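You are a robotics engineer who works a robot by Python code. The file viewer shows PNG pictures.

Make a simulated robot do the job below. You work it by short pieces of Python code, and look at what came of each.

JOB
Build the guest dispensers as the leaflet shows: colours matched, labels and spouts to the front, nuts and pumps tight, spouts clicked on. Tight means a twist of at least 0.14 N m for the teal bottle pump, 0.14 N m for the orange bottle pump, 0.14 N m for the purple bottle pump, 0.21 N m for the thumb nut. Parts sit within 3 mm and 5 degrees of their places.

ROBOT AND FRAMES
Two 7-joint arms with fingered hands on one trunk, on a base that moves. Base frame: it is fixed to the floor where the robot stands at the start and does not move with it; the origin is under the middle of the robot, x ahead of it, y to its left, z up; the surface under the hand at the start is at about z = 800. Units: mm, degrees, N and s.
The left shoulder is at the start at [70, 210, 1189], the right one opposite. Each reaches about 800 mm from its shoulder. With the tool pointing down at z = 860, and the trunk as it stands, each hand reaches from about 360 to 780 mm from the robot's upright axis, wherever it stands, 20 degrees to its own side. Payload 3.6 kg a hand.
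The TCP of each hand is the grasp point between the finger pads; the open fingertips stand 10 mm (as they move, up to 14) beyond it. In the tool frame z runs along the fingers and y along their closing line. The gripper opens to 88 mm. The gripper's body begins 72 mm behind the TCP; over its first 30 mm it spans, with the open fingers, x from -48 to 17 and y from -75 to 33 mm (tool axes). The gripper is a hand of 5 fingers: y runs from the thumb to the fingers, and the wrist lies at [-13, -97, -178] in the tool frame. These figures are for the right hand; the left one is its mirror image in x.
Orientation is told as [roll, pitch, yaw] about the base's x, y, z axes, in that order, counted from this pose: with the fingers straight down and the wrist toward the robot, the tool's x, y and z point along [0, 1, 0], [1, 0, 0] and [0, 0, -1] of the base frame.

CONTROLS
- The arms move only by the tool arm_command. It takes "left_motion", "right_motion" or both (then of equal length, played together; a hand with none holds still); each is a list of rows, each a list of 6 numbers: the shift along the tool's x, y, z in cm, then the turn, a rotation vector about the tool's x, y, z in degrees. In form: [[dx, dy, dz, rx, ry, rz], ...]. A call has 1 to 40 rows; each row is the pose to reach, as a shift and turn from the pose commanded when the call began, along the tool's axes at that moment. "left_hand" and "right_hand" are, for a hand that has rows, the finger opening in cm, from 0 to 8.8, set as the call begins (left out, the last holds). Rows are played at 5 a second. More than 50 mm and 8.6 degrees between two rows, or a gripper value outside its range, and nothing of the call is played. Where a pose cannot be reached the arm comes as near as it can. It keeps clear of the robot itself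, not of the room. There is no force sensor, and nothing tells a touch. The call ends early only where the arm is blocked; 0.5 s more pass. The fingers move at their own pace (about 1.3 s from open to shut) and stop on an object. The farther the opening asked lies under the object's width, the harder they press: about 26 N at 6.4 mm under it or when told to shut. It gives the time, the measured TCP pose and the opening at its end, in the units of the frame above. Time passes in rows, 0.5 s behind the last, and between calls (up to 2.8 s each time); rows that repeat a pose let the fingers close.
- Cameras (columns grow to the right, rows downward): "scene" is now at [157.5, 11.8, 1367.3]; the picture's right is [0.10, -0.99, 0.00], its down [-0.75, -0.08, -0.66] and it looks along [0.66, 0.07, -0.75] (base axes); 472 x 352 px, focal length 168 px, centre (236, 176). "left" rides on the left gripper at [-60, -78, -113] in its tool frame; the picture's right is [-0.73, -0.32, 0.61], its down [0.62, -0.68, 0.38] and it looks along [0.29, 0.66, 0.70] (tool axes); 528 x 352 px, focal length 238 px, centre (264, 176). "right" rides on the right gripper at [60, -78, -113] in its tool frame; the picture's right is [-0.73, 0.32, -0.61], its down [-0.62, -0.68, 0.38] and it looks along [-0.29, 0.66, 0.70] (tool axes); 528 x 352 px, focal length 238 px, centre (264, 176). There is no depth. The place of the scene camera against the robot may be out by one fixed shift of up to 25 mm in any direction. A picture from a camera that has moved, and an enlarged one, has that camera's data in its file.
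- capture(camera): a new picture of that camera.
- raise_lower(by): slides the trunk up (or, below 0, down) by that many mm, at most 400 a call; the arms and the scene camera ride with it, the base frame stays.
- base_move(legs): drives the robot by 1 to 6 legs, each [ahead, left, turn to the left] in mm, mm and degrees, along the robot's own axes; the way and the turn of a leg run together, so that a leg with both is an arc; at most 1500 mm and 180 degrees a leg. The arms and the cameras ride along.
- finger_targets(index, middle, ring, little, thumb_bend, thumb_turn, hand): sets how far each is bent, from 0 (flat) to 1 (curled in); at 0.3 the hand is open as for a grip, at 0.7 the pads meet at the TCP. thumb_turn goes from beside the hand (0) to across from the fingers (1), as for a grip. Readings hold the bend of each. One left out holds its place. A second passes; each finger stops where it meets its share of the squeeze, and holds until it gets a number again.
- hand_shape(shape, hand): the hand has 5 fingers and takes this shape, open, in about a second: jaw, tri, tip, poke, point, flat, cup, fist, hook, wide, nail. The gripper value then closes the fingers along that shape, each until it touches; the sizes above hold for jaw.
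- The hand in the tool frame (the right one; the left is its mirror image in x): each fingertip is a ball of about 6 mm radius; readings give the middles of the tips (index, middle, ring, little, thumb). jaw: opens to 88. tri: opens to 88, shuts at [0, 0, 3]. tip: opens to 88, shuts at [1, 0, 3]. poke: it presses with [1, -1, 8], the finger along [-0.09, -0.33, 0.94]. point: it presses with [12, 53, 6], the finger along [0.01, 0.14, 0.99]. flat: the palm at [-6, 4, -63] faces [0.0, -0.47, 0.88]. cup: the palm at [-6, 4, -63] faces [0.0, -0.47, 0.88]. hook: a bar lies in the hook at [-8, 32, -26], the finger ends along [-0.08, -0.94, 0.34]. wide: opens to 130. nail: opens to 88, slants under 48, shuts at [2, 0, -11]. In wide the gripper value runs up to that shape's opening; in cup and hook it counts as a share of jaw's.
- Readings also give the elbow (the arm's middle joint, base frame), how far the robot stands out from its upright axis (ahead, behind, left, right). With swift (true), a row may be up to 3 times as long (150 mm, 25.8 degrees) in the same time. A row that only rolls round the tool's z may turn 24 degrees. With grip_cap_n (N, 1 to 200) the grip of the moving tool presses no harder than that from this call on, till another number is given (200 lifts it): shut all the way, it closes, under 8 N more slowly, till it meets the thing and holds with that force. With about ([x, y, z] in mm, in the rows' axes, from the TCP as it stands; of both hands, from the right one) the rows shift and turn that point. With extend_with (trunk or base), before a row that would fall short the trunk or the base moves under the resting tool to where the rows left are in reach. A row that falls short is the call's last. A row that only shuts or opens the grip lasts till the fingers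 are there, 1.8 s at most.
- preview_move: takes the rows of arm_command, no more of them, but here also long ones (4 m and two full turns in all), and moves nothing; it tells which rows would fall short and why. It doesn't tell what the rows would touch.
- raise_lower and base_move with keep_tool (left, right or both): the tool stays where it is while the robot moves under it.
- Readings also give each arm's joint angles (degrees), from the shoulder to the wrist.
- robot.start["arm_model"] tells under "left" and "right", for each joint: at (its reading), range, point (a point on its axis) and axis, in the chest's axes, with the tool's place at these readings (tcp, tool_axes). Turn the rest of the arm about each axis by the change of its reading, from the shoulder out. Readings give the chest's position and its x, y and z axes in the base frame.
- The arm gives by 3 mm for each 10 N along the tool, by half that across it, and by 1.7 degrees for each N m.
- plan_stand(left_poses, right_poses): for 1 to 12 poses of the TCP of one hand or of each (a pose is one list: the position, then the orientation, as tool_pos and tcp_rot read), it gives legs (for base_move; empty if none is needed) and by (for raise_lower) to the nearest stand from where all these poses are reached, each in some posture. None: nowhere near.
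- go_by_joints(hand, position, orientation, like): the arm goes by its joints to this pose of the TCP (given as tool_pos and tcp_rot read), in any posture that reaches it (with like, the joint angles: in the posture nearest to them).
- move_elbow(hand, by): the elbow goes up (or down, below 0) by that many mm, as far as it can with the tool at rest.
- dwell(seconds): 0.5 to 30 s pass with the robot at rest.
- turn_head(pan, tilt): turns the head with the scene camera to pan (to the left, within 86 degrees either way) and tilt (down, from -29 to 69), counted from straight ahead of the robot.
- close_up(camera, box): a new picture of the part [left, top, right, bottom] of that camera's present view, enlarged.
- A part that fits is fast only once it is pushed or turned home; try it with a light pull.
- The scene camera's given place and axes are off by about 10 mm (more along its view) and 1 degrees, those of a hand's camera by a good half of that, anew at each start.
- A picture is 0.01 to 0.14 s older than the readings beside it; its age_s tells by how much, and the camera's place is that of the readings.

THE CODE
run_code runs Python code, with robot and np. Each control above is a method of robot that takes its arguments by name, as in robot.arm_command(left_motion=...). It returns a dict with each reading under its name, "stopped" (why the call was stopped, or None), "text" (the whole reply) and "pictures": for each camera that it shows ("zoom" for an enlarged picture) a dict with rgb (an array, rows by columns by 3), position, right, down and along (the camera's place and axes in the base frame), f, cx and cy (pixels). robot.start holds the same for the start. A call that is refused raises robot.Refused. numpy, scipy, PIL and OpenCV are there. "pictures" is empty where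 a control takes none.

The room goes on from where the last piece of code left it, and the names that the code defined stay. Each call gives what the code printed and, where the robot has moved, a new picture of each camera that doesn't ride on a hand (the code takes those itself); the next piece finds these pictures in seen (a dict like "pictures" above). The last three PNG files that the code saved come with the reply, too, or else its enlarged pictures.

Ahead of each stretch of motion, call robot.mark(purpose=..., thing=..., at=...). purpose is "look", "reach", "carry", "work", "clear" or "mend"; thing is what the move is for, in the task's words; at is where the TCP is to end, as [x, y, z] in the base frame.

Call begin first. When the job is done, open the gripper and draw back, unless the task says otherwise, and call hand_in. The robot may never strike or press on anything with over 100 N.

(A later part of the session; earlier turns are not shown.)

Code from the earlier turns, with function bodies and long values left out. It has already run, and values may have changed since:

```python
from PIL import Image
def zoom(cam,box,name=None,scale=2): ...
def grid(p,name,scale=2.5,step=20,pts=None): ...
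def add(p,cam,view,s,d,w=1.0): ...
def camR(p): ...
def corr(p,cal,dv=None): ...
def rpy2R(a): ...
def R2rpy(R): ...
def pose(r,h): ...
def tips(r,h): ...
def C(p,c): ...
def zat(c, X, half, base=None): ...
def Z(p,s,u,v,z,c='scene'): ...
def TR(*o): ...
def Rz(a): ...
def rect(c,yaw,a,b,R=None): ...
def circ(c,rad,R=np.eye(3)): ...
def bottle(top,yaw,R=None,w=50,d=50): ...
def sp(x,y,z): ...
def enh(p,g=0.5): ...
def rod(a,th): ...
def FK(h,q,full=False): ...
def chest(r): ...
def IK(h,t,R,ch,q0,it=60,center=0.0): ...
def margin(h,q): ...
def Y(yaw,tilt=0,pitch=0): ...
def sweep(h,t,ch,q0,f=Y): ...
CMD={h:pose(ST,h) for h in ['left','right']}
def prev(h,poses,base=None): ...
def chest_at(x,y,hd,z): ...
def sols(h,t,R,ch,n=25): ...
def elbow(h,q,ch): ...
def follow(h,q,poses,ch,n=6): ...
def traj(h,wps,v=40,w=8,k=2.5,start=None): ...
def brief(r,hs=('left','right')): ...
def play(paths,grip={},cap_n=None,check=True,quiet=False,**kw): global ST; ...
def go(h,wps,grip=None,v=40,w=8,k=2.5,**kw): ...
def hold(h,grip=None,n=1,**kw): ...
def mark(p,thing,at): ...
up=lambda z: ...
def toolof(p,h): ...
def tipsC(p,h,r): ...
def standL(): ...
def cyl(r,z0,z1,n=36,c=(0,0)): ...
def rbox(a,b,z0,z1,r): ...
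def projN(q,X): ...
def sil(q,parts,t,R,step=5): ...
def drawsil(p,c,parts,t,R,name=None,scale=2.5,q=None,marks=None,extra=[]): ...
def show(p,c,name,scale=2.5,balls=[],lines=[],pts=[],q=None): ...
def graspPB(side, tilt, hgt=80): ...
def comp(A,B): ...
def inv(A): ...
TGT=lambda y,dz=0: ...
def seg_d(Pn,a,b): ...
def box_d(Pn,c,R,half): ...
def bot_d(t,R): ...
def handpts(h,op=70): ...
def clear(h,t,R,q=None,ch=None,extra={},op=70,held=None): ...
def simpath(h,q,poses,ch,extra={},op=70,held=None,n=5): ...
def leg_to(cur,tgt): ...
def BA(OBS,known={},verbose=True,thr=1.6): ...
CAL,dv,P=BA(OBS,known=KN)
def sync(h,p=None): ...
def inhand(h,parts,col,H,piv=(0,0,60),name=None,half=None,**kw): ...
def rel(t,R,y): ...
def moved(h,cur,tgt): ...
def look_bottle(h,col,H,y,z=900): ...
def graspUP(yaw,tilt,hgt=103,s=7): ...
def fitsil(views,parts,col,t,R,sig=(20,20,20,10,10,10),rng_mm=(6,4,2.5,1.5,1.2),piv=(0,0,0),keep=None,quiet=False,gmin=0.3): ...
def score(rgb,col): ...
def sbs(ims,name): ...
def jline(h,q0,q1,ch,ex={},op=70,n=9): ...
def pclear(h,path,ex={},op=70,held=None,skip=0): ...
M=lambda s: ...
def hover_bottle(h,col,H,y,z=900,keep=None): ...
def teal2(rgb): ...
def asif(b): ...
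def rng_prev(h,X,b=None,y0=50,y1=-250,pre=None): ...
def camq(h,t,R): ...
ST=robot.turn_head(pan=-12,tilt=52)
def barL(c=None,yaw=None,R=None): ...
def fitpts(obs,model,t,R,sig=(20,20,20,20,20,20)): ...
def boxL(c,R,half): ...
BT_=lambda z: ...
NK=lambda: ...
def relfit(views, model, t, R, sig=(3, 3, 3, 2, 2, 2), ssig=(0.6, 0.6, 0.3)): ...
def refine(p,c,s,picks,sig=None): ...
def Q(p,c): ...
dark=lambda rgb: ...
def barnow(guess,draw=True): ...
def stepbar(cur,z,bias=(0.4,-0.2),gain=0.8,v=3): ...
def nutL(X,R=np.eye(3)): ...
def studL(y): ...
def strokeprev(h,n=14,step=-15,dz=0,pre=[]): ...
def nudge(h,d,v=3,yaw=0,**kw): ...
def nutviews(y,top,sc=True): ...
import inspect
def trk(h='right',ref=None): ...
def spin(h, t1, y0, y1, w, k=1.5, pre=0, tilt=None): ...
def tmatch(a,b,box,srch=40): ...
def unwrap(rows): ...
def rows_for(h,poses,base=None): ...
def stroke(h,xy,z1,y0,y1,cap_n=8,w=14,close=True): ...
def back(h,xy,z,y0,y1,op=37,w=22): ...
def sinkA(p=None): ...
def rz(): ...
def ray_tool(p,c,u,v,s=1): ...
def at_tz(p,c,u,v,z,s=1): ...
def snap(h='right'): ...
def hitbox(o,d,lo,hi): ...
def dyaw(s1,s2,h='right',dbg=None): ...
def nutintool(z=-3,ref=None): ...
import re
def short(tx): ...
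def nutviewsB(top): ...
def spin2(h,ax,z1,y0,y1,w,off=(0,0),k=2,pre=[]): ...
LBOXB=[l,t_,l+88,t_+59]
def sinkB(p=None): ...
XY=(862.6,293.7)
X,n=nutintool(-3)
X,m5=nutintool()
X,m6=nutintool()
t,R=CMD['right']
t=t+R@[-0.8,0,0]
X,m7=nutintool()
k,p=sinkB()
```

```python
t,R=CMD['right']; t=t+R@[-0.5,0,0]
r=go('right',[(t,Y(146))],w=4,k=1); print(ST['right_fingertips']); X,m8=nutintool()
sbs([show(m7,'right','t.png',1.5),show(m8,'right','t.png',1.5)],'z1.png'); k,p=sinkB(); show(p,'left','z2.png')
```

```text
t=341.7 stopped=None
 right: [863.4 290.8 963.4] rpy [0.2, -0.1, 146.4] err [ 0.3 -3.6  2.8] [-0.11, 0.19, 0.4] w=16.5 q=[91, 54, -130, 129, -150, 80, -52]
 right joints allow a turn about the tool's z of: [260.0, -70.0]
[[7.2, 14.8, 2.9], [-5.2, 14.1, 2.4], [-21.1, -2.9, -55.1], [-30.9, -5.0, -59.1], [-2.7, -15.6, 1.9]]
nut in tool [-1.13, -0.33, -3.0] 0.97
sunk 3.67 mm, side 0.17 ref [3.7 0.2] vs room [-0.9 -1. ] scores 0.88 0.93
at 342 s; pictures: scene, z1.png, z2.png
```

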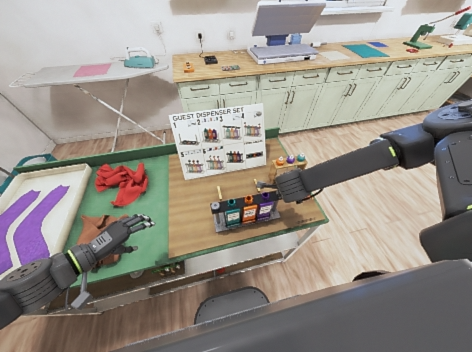

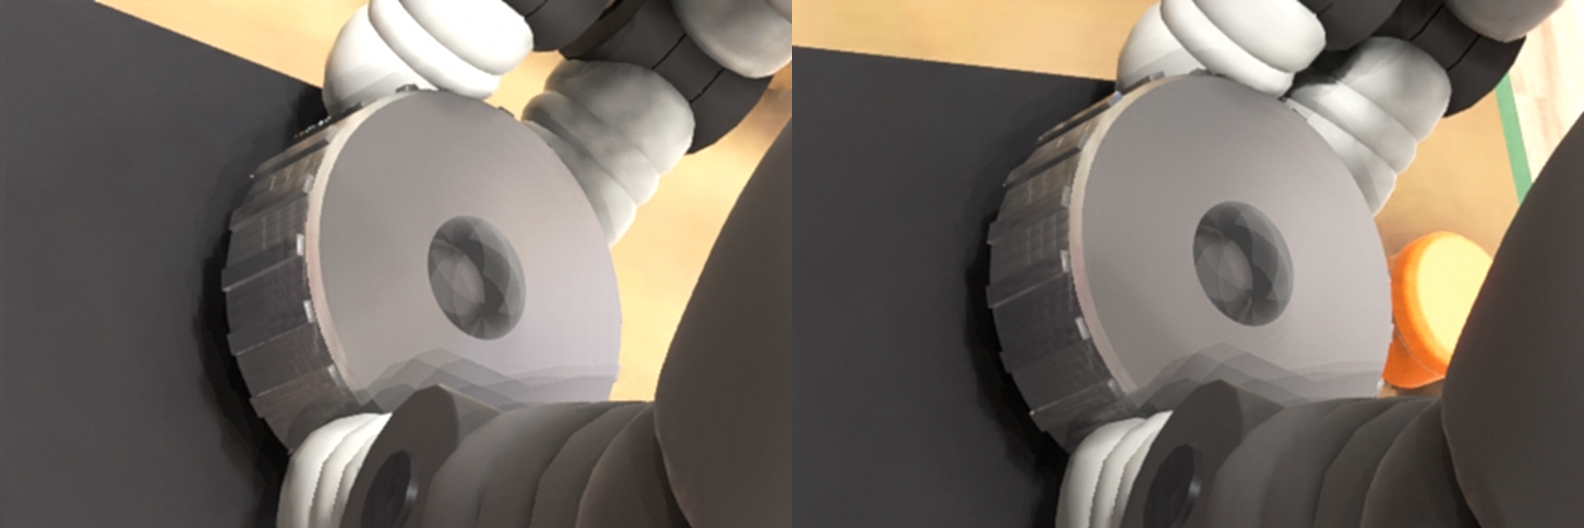

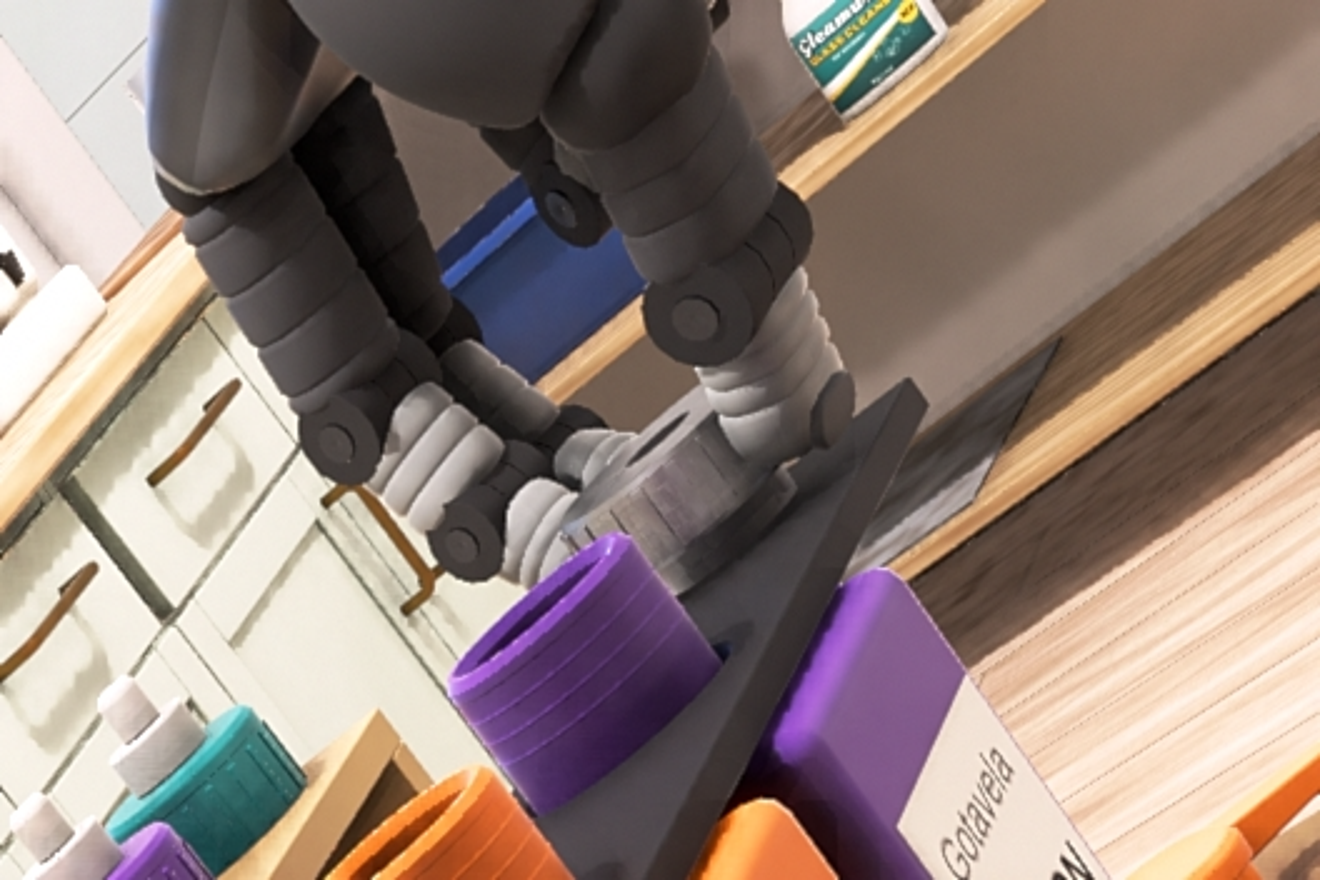

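```python
S2=snap(); hold('right',38,2,quiet=True); S3=snap(); x=dyaw(S2,S3); X,m9=nutintool(); k,p=sinkB(); show(p,'left','z2.png'); lB1=p
sbs([show(m8,'right','t.png',1.5),show(m9,'right','t.png',1.5)],'z1.png')
```

```text
n [52 38 38 28] inl 0.68 shift [0.24, 0.87, -0.75] turn [0.015, -0.146, -0.197] sd 0.003 -> 0.12 N m
nut in tool [-0.72, 0.01, -3.0] 0.93
sunk 3.77 mm, side 0.06 ref [ 2.6 -2.1] vs room [ 2.7 -3.2] scores 0.95 0.94
at 343 s; pictures: scene, z2.png, z1.png
```

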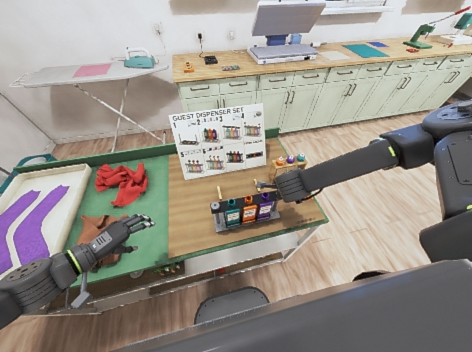

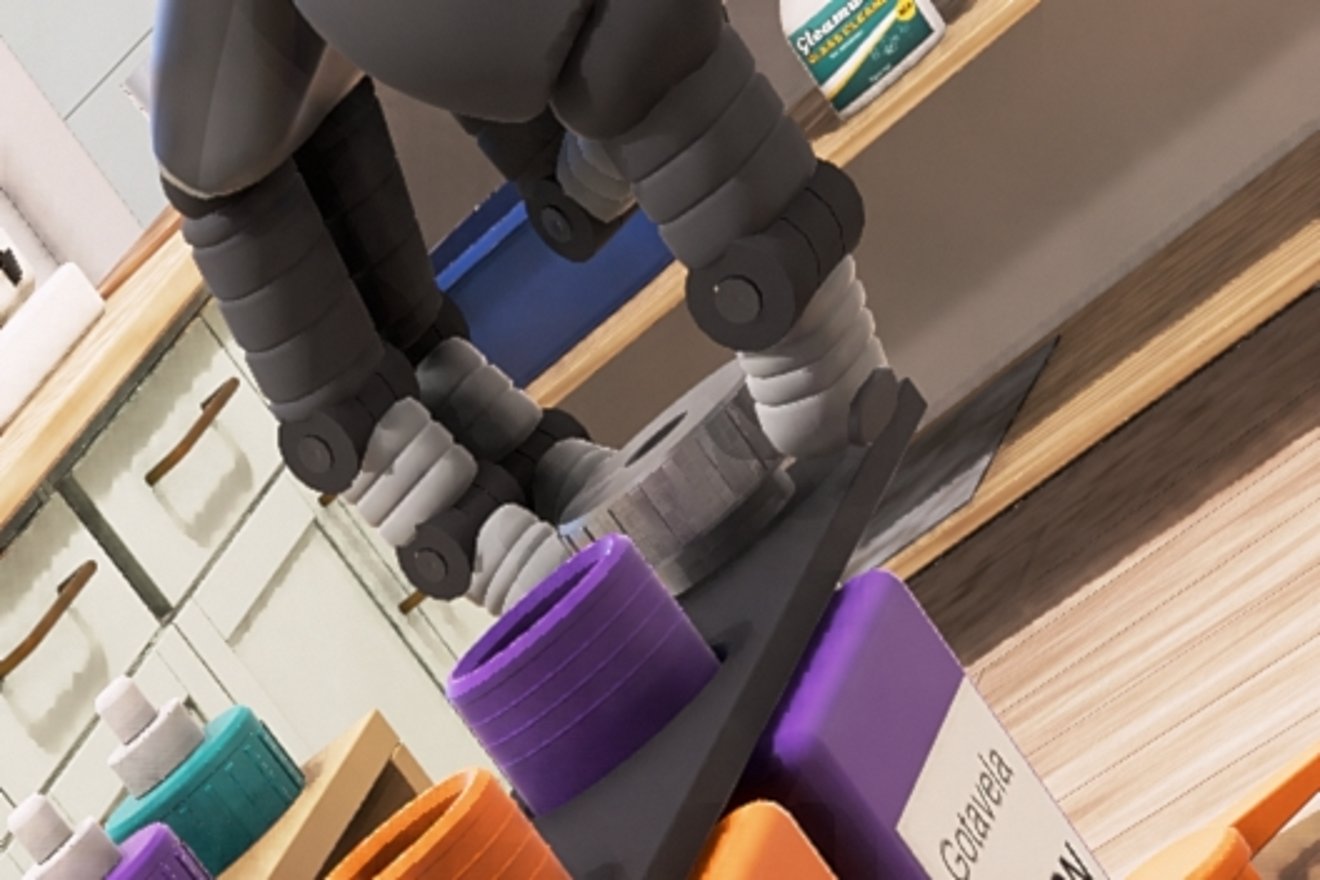

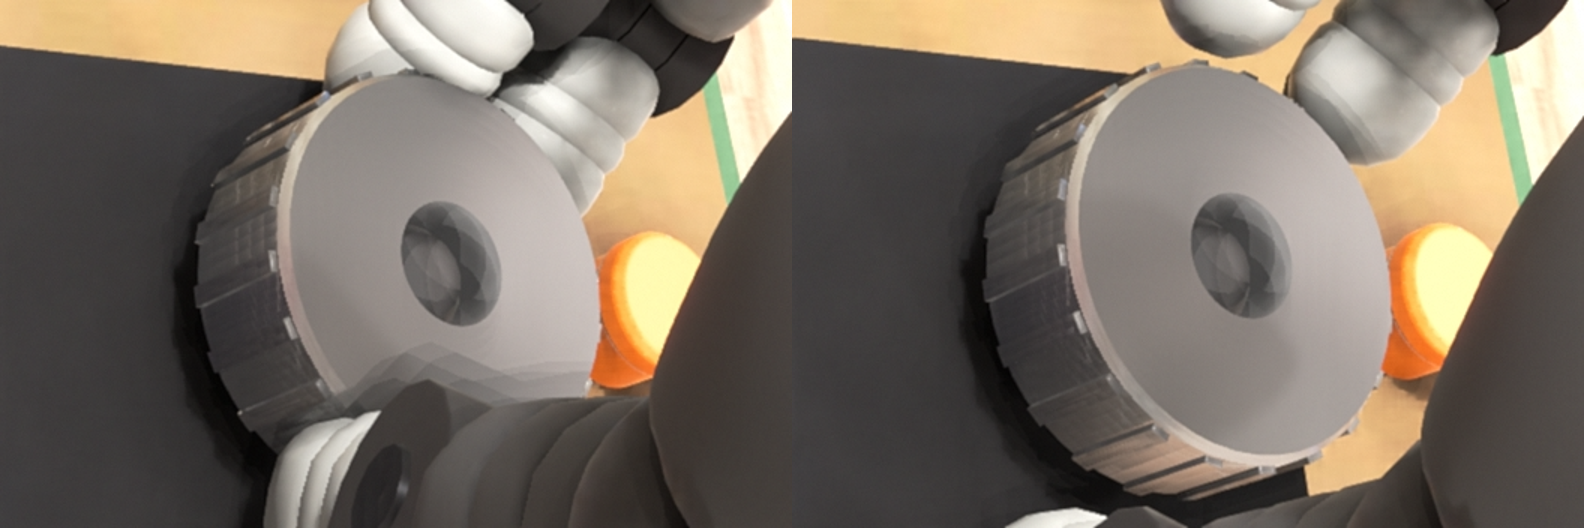

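```python
t,R=CMD['right']; r=go('right',[(np.array([862.6,293.7,960.6]),Y(203))],w=18,k=1); X,m10=nutintool(); lB1=zoom('left',LBOXB)
t,R=CMD['right']; d=R@[X[0]+1.5,X[1],0]; print(d)
r=play({'right':[(t+d,R)]},quiet=True) if np.linalg.norm(d)>0.7 else None
hold('right',0,1,cap_n=26,quiet=True); print(ST['right_fingertips'],ST['right_gripper_width']); X,m11=nutintool()
t,R=CMD['right']; r=go('right',[(t,Y(180))],w=4,k=1); print(ST['right_fingertips']); X,m12=nutintool()
sbs([show(m11,'right','t.png',1.5),show(m12,'right','t.png',1.5)],'z1.png'); k,p=sinkB()
sbs([Image.fromarray(i['rgb'][130:250,210:340]).resize((780,720),Image.BICUBIC) for i in (lB1,p)],'z2.png')
```

```text
t=344.7 stopped=None
 right: [863.6 291.  962.5] rpy [-0.4, -0.1, -157.3] err [ 1.  -2.7  1.9] [0.33, 0.25, -0.3] w=39.1 q=[84, 74, -120, 126, -152, 37, -119]
 right joints allow a turn about the tool's z of: [50.0, -20.0]
nut in tool [-1.34, -0.42, -3.0] 0.98
[0.5 0.  0. ]
[[9.8, 12.8, 3.4], [-9.3, 14.1, 2.4], [-20.5, -4.0, -50.5], [-29.9, -7.1, -54.0], [-0.4, -16.5, 2.4]] 16.9
nut in tool [-1.47, -0.37, -3.0] 0.98
t=348.0 stopped=None
 right: [861.7 287.4 962.5] rpy [-0.1, -0.1, -179.5] err [-0.9 -6.3  1.9] [0.1, 0.1, 0.5] w=14.0 q=[77, 70, -114, 130, -160, 57, -93]
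 right joints allow a turn about the tool's z of: [290.0, -50.0]
[[6.6, 12.9, 3.5], [-8.0, 14.8, 3.0], [-21.0, -4.0, -54.6], [-31.1, -4.6, -58.8], [-4.8, -16.6, 1.5]]
nut in tool [-4.2, -0.95, -3.0] 0.95
sunk 3.60 mm, side -0.20 ref [ 9.  -3.7] vs room [ 4.1 -6.1] scores 0.97 0.91
at 348 s; pictures: scene, z1.png, z2.png
```

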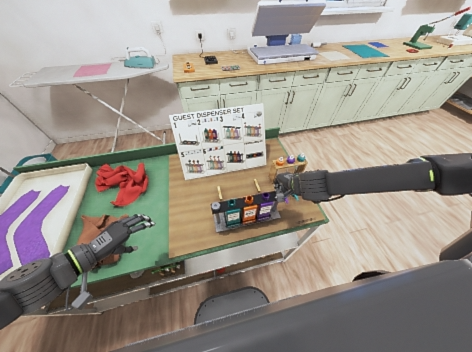

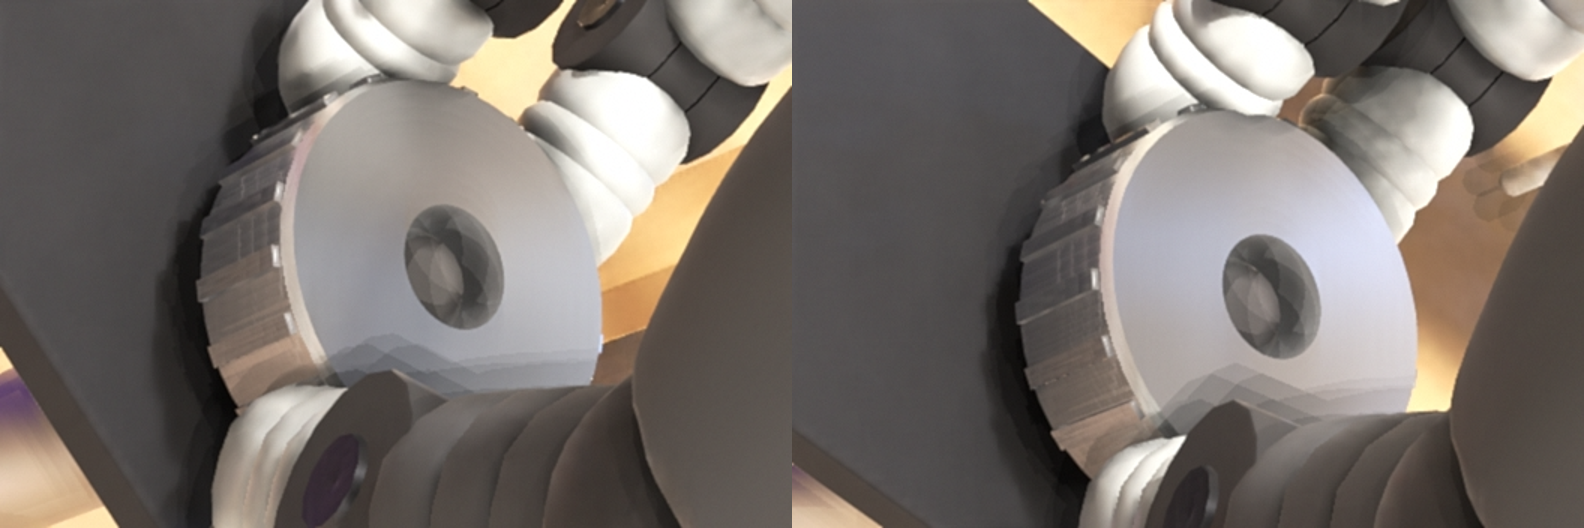

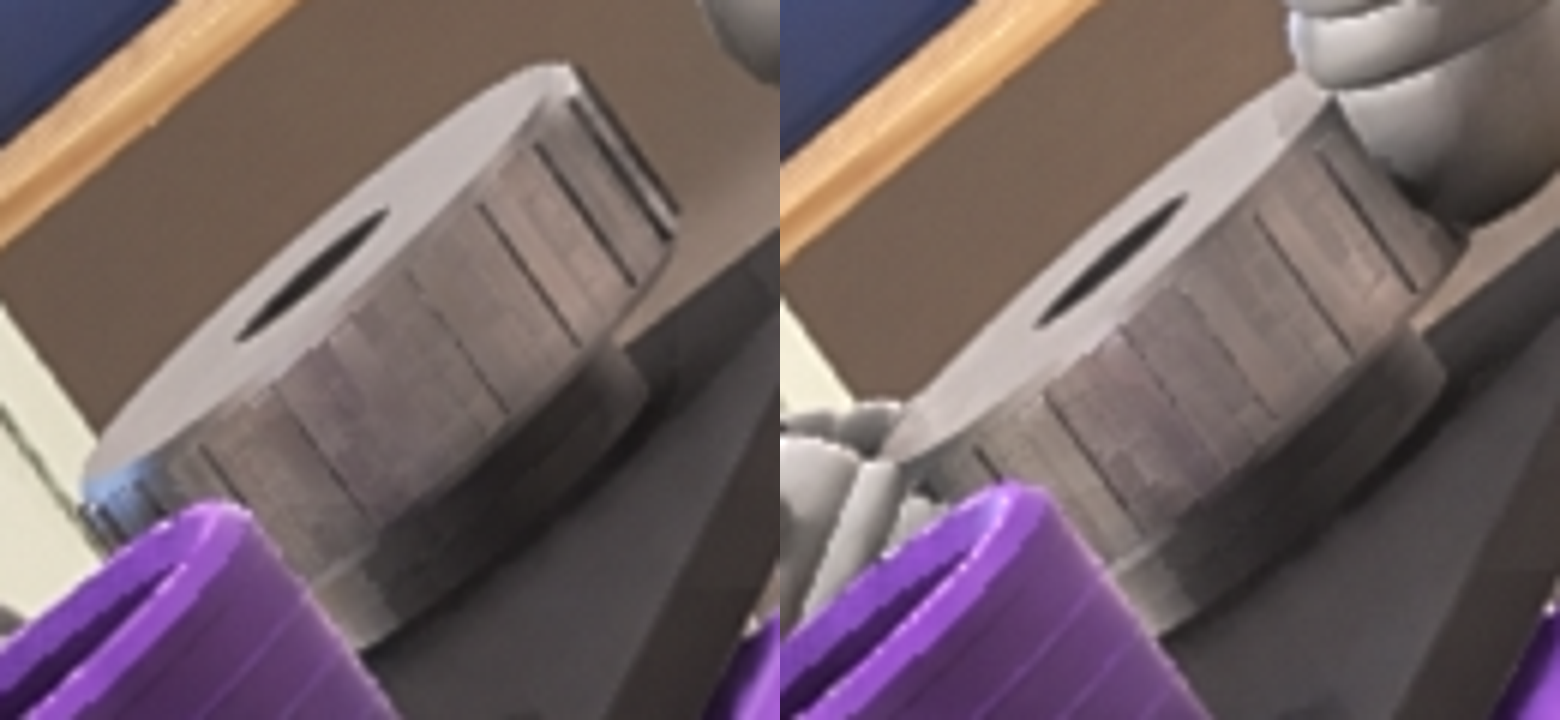

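```python
S2=snap(); print(ST['chest position'],ST['right_joint angles']); hold('right',38,2,quiet=True); S3=snap(); x=dyaw(S2,S3); print(ST['chest position'],ST['right_joint angles']); X,m13=nutintool(); k,lB2=sinkB()
sbs([Image.fromarray(i['rgb'][130:250,210:340]).resize((780,720),Image.BICUBIC) for i in (lB1,lB2)],'z2.png')
```

```text
[1282.3, 46.5, 1313.3] [76.8, 69.6, -114.1, 129.5, -160.1, 57.4, -92.6]
n [83 82 21  0] inl 0.71 shift [0.93, 3.23, -1.36] turn [0.167, -0.197, -0.579] sd 0.003 -> 0.34 N m
[1283.8, 47.1, 1312.7] [76.7, 69.5, -114.1, 129.4, -159.9, 57.8, -92.4]
nut in tool [-1.75, 1.1, -3.0] 0.93
sunk 4.02 mm, side -0.48 ref [ 1.8 -2.3] vs room [ 2.8 -3.4] scores 0.95 0.97
at 350 s; pictures: scene, z2.png
```

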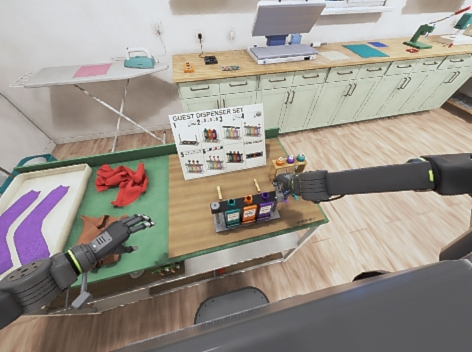

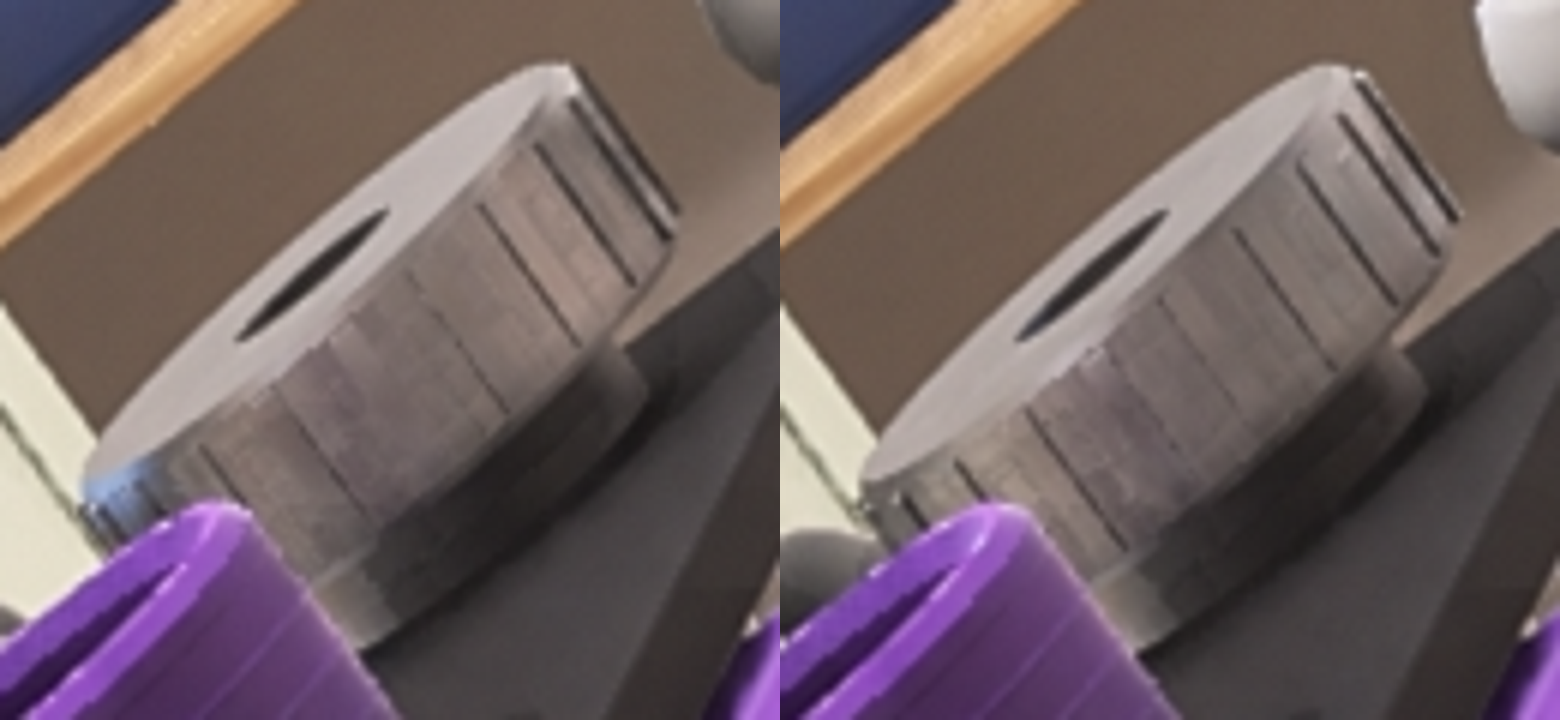

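```python
a=zat('right',P['up']-up(25),48); show(a,'right','z1.png')
b=zat('left',P['up']-up(22),44); show(b,'left','z2.png')
c=zat('scene',P['up']-up(50),30); show(c,'scene','z3.png')
print(P['uo'],P['up'],P['ut'])
```

```text
[701.6 359.3 966. ] [700.  409.4 965.7] [698.5 459.4 965.7]
at 350 s; pictures: z1.png, z2.png, z3.png
```

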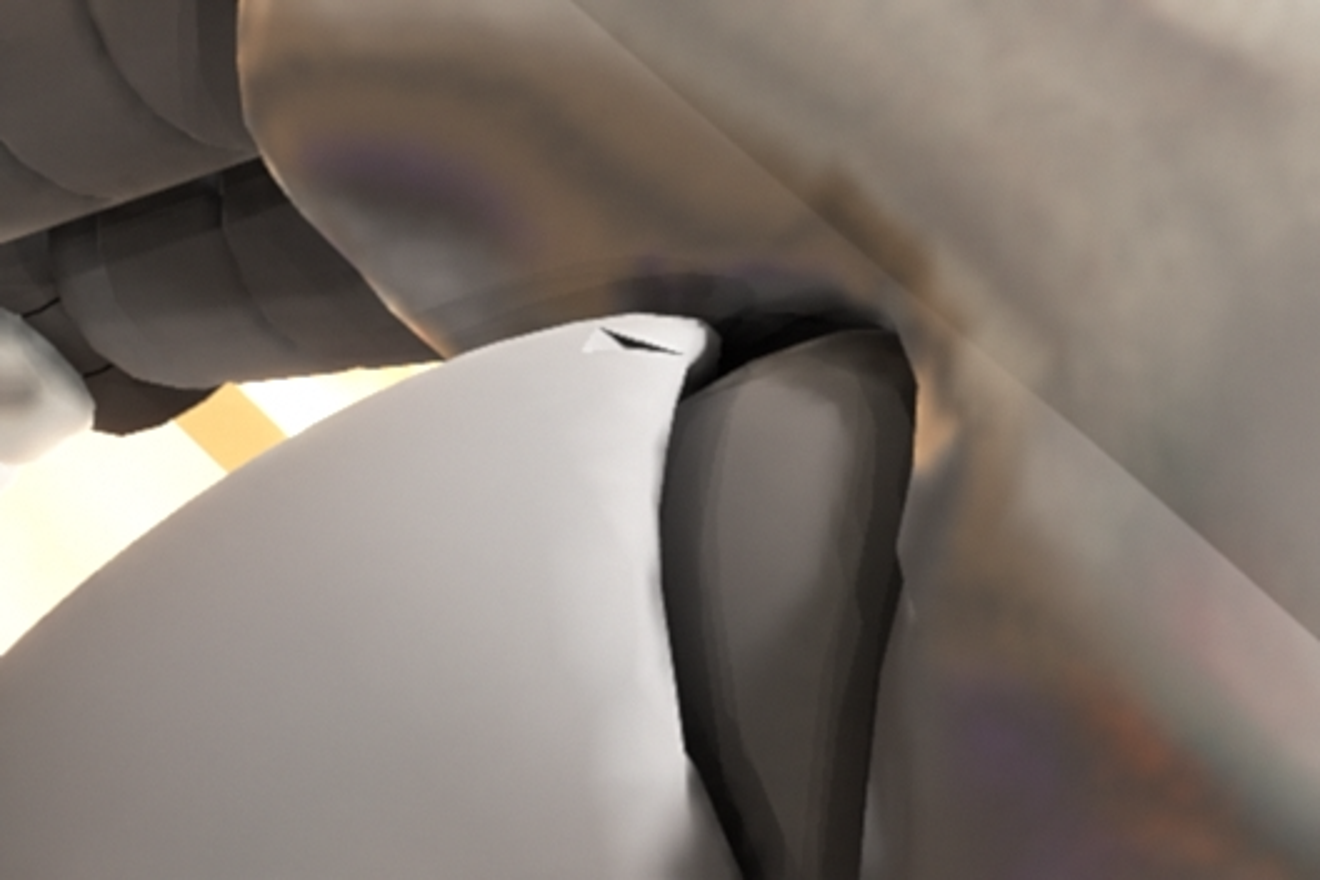

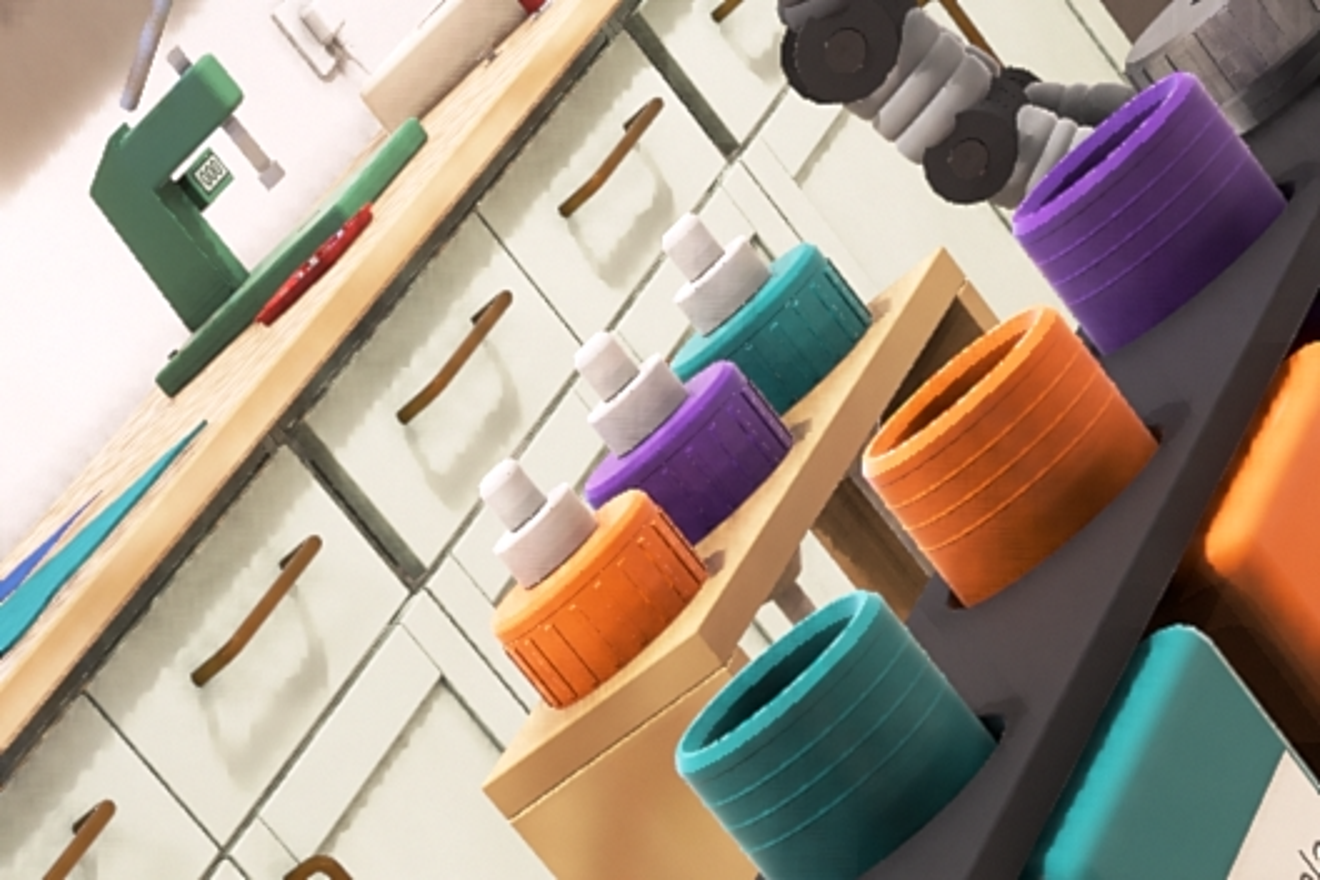

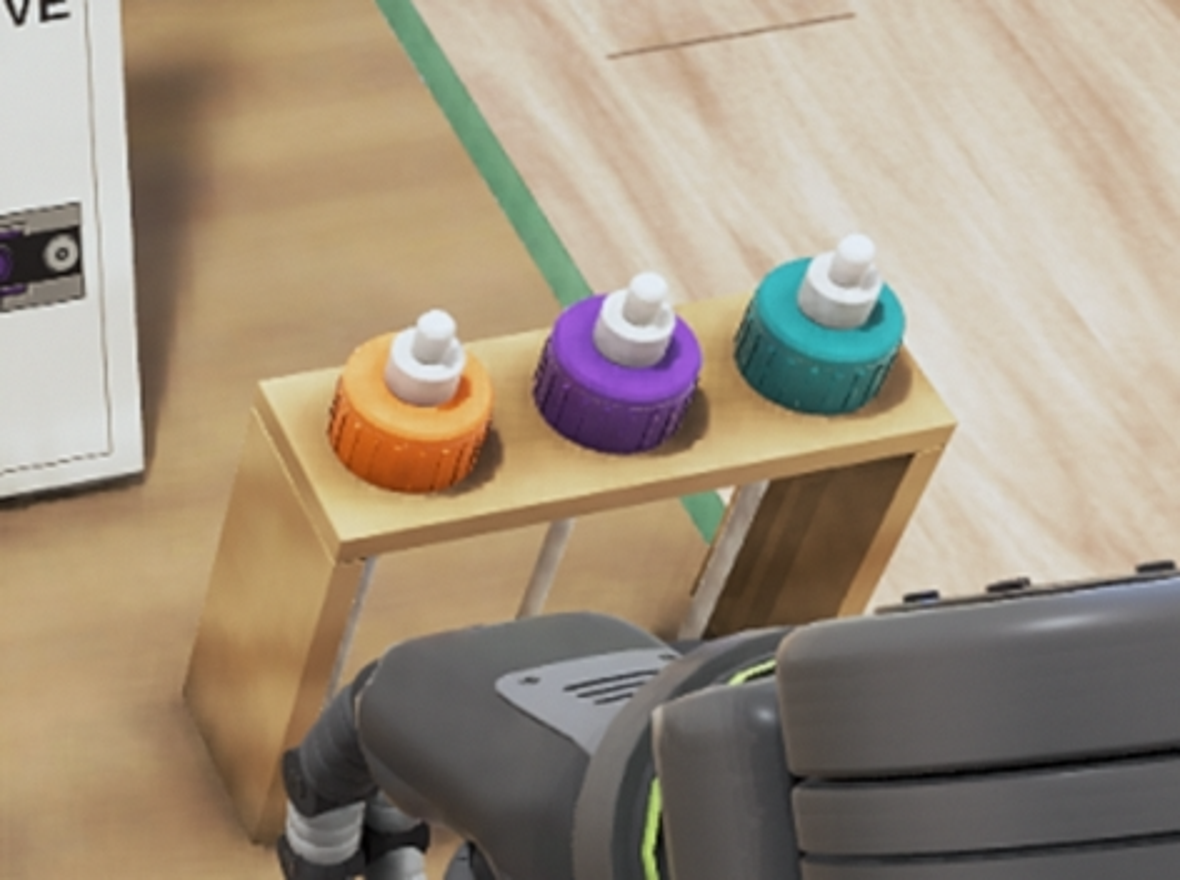

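```python
PD=dict(rc=16,hc=18,rb=8,hb=27,rs=4,hs=38.4,lt=110)
def pumpL(B,R=np.eye(3),tube=True):
    z=R[:,2]; B=np.array(B,float)
    L=[circ(B,PD['rc'],R),circ(B+z*PD['hc'],PD['rc'],R),circ(B+z*PD['hc'],PD['rb'],R),circ(B+z*PD['hb'],PD['rb'],R),circ(B+z*PD['hb'],PD['rs'],R),circ(B+z*PD['hs'],PD['rs'],R)]
    return L+([np.array([B,B-z*PD['lt']]),circ(B-z*PD['lt'],2.2,R)] if tube else [])
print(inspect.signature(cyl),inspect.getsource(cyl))
PB={}
for k,col in (('uo','orange'),('up','purple'),('ut','teal')):
    B=np.r_[P[k][:2],927.6]; print(k,TR((b,'left',2.5,*{'uo':(497,475),'up':(591,346),'ut':(679,227)}[k]),(c,'scene',2.5,*{'uo':(437,324),'up':(649,286),'ut':(856,248)}[k]))); PB[k]=B
L=sum([pumpL(PB[k]) for k in PB],[])
show(b,'left','z2.png',lines=L); show(c,'scene','z3.png',lines=L)
```

```text
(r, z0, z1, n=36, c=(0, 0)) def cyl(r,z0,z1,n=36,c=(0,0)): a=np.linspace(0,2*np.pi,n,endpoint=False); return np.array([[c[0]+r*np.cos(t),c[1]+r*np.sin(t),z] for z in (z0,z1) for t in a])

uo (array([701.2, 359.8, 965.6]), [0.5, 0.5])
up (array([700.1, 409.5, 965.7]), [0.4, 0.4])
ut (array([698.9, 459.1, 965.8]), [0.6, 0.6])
at 350 s; pictures: z2.png, z3.png
```

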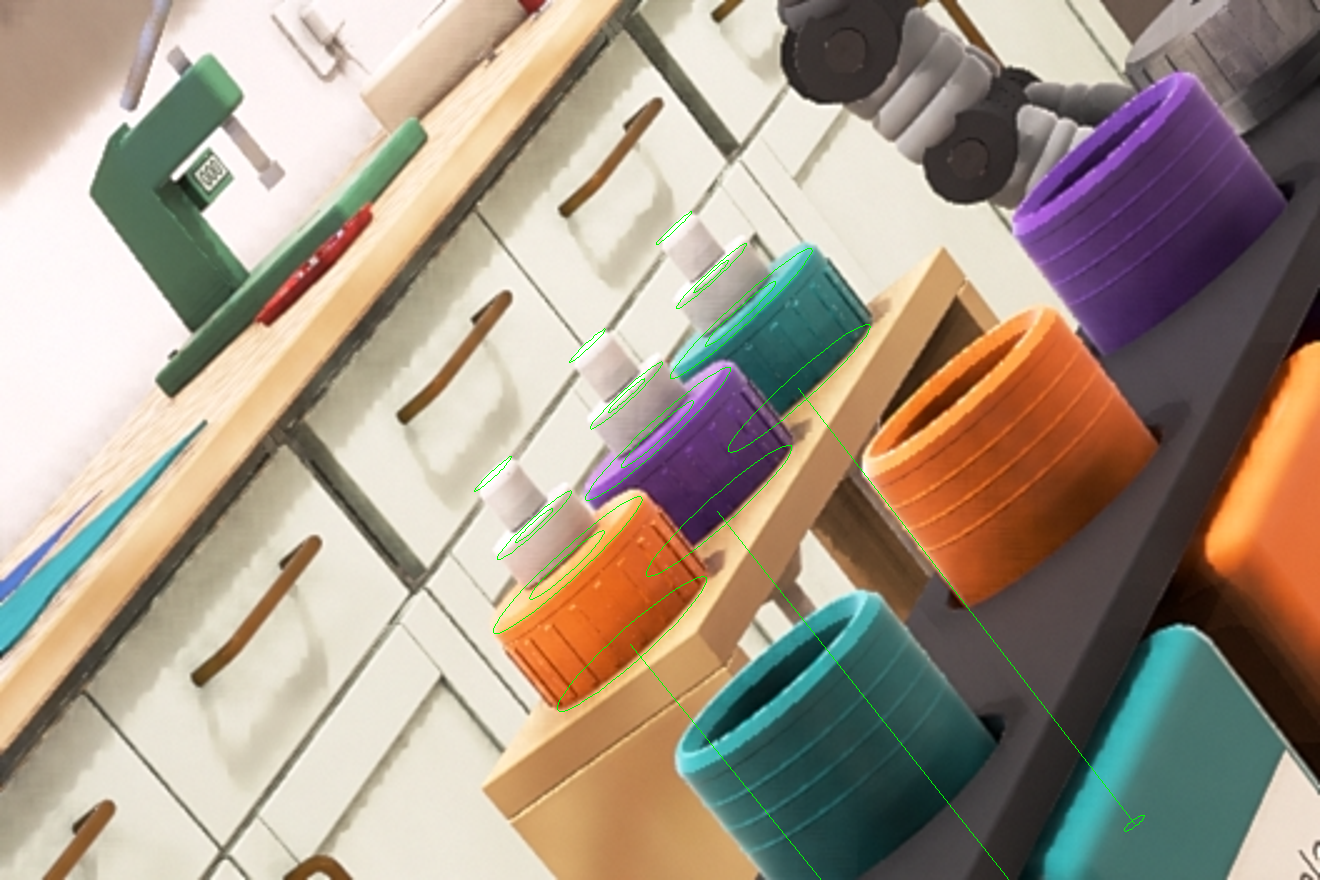

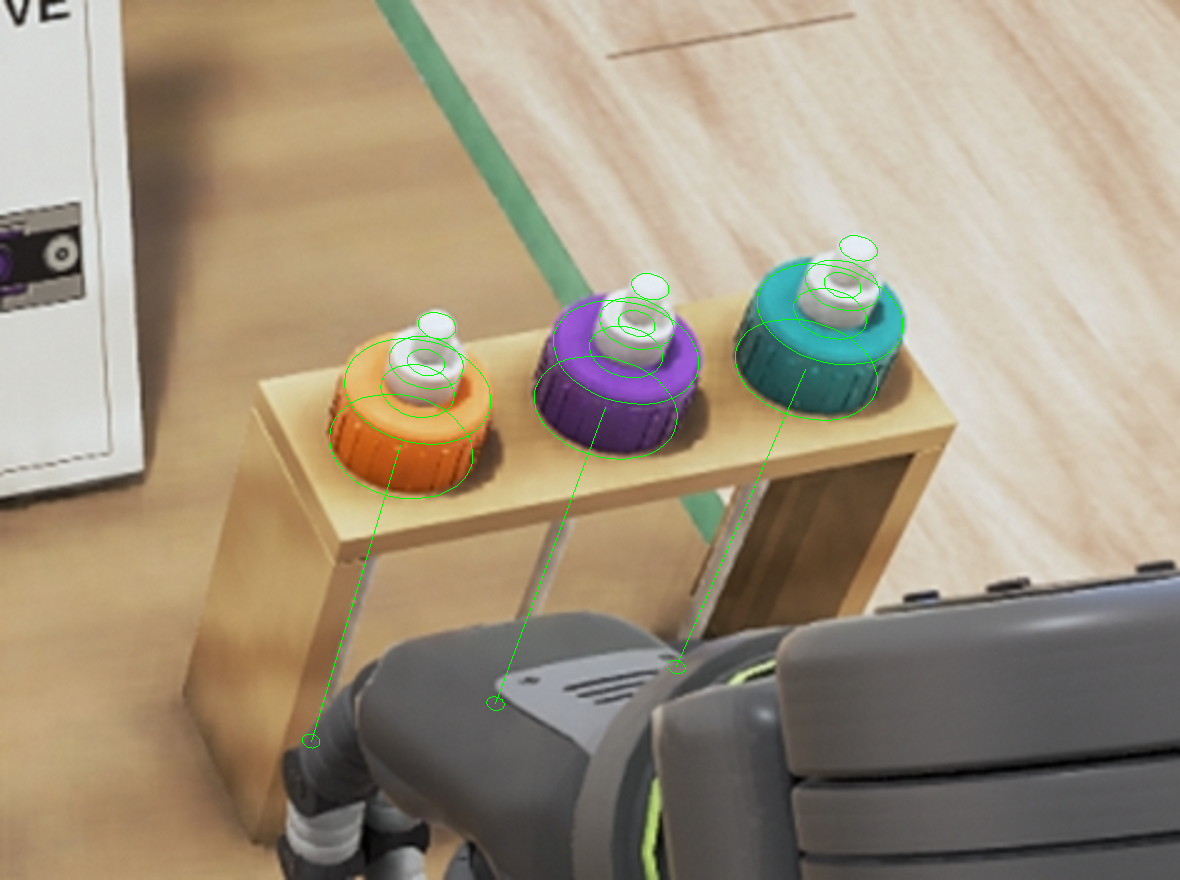

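```python
PB={'uo':np.array([701.4,359.6,928.2]),'up':np.array([700.1,409.5,928.2]),'ut':np.array([698.7,459.3,928.2])}; PD.update(hb=27.6,hs=37.8,hc=18.2)
NY={'ut':-62,'uo':0,'up':62}
t,R=CMD['right']
def pumpway(k,yp,y0,y1,t,R):
    G=PB[k]+up(14.7); N=sp(0,NY[k],0)
    ps=[(t+up(30),R),(np.r_[G[:2],1000],Y(yp)),(G,Y(yp)),(G+up(60),Y(yp)),(G+up(125),Y(yp)),(np.r_[(G[:2]+N[:2])/2,1105],Y((yp+y0)/2)),(N+up(1107),Y(y0)),(N+up(1040),Y(y0)),(N+up(972),Y(y0))]
    return ps+[(N+up(968),Y(a)) for a in np.linspace(y0,y1,11)[1:]]+[(N+up(968),Y(a)) for a in np.linspace(y1,y0,9)[1:]]
for yp in (200,185,170):
    for y0,y1 in ((225,-70),(210,-80),(195,-90),(180,-90)):
        print(yp,y0,y1,short(prev('right',pumpway('up',yp,y0,y1,t,R))))
```

```text
200 225 -70 2, 3, 4, 5, 6 row 2: joint 7 at its end (1 is at the shoulder)
200 210 -80 2, 3, 4, 5 row 2: joint 7 at its end (1 is at the shoulder)
200 195 -90 2, 3, 4, 5 row 2: joint 7 at its end (1 is at the shoulder)
200 180 -90 2, 3, 4, 5 row 2: joint 7 at its end (1 is at the shoulder)
185 225 -70 ok
185 210 -80 ok
185 195 -90 ok
185 180 -90 ok
170 225 -70 ok
170 210 -80 ok
170 195 -90 ok
170 180 -90 ok
at 350 s; pictures: scene
```

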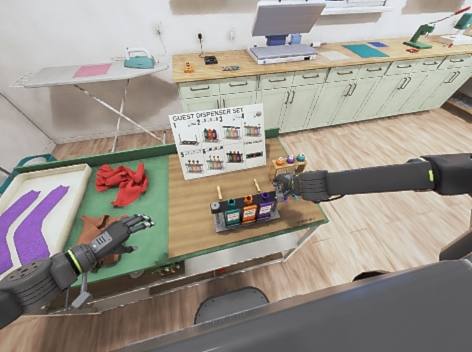

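```python
t,R=CMD['right']; G=PB['up']+up(14.7); OFF=np.array([0,2.3,-2.0])
mark('reach','purple bottle pump',G)
r=go('right',[(t+up(26),R,12),(np.r_[G[:2],996]+OFF,Y(178),35),(G+up(26)+OFF,Y(178),12)],grip=48); trk()
def pumpviews(B,R=np.eye(3),h=(56,44,22)):
    L=pumpL(B,R); X=B+R[:,2]*15
    a=zat('right',X,h[0]); b=zat('left',X,h[1]); c=zat('scene',X,h[2])
    show(a,'right','z1.png',lines=L);show(b,'left','z2.png',lines=L);show(c,'scene','z3.png',lines=L); return a,b,c
u0=pumpviews(PB['up'])
```

```text
t=352.9 stopped=None
 right: [701.5 408.1 968. ] rpy [-0.3, 0.0, 178.2] err [ 1.4 -3.7  1.1] [0.3, -0.01, 0.2] w=46.7 q=[85, 61, -114, 88, -125, 33, -126]
 right joints allow a turn about the tool's z of: [110.0, -10.0]
Traceback (most recent call last):
  File "code141", line 3, in <module>
    r=go('right',[(t+up(26),R,12),(np.r_[G[:2],996]+OFF,Y(178),35),(G+up(26)+OFF,Y(178),12)],grip=48); trk()
                                                                                                       ~~~^^
  File "code90", line 2, in trk
    p=cap(h); t,R=toolof(p,h); t2,R2=pose(ST,h); tm=(t+t2)/2
                  ~~~~~~^^^^^
  File "code26", line 6, in toolof
    R=camR(p)@MC[h].T; return np.array(p['position'])-R@OFF[h],R
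                                                        ~~~^^^
IndexError: only integers, slices (`:`), ellipsis (`...`), numpy.newaxis (`None`) and integer or boolean arrays are valid indices
at 353 s; pictures: scene
```

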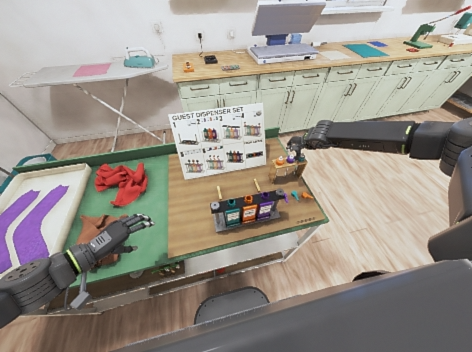

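```python
import linecache
DO=np.array([0,2.3,-2.0])
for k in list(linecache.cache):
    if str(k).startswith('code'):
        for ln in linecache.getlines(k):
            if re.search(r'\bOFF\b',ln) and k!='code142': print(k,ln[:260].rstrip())
```

```text
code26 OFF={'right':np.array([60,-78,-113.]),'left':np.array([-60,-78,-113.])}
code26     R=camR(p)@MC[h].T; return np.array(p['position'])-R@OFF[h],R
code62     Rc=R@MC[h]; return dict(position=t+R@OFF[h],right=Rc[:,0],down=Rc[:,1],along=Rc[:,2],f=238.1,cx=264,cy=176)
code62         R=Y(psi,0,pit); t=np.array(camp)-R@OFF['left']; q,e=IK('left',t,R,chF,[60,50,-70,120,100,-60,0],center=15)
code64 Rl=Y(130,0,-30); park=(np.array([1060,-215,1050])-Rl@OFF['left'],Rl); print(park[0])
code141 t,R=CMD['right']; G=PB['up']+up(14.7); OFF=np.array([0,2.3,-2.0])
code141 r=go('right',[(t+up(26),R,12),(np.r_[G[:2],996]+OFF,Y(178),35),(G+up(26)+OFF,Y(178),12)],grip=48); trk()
at 353 s; pictures: none, as the robot has not moved
```

```python
OFF={'right':np.array([60,-78,-113.]),'left':np.array([-60,-78,-113.])}
trk()
def pumpviews(B,R=np.eye(3),h=(56,44,22)):
    L=pumpL(B,R); X=B+R[:,2]*15
    a=zat('right',X,h[0]); b=zat('left',X,h[1]); c=zat('scene',X,h[2])
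    show(a,'right','z1.png',lines=L);show(b,'left','z2.png',lines=L);show(c,'scene','z3.png',lines=L); return a,b,c
u0=pumpviews(PB['up'])
```

```text
yaw 178.2 actual [701.1 408.8 967.7] cmd [700.1 411.8 966.9] err [ 1.  -3.   0.8] w 46.7 chest [1282.1, 47.8, 1311.1] [-0.0019, 0.0]
at 353 s; pictures: z1.png, z2.png, z3.png
```

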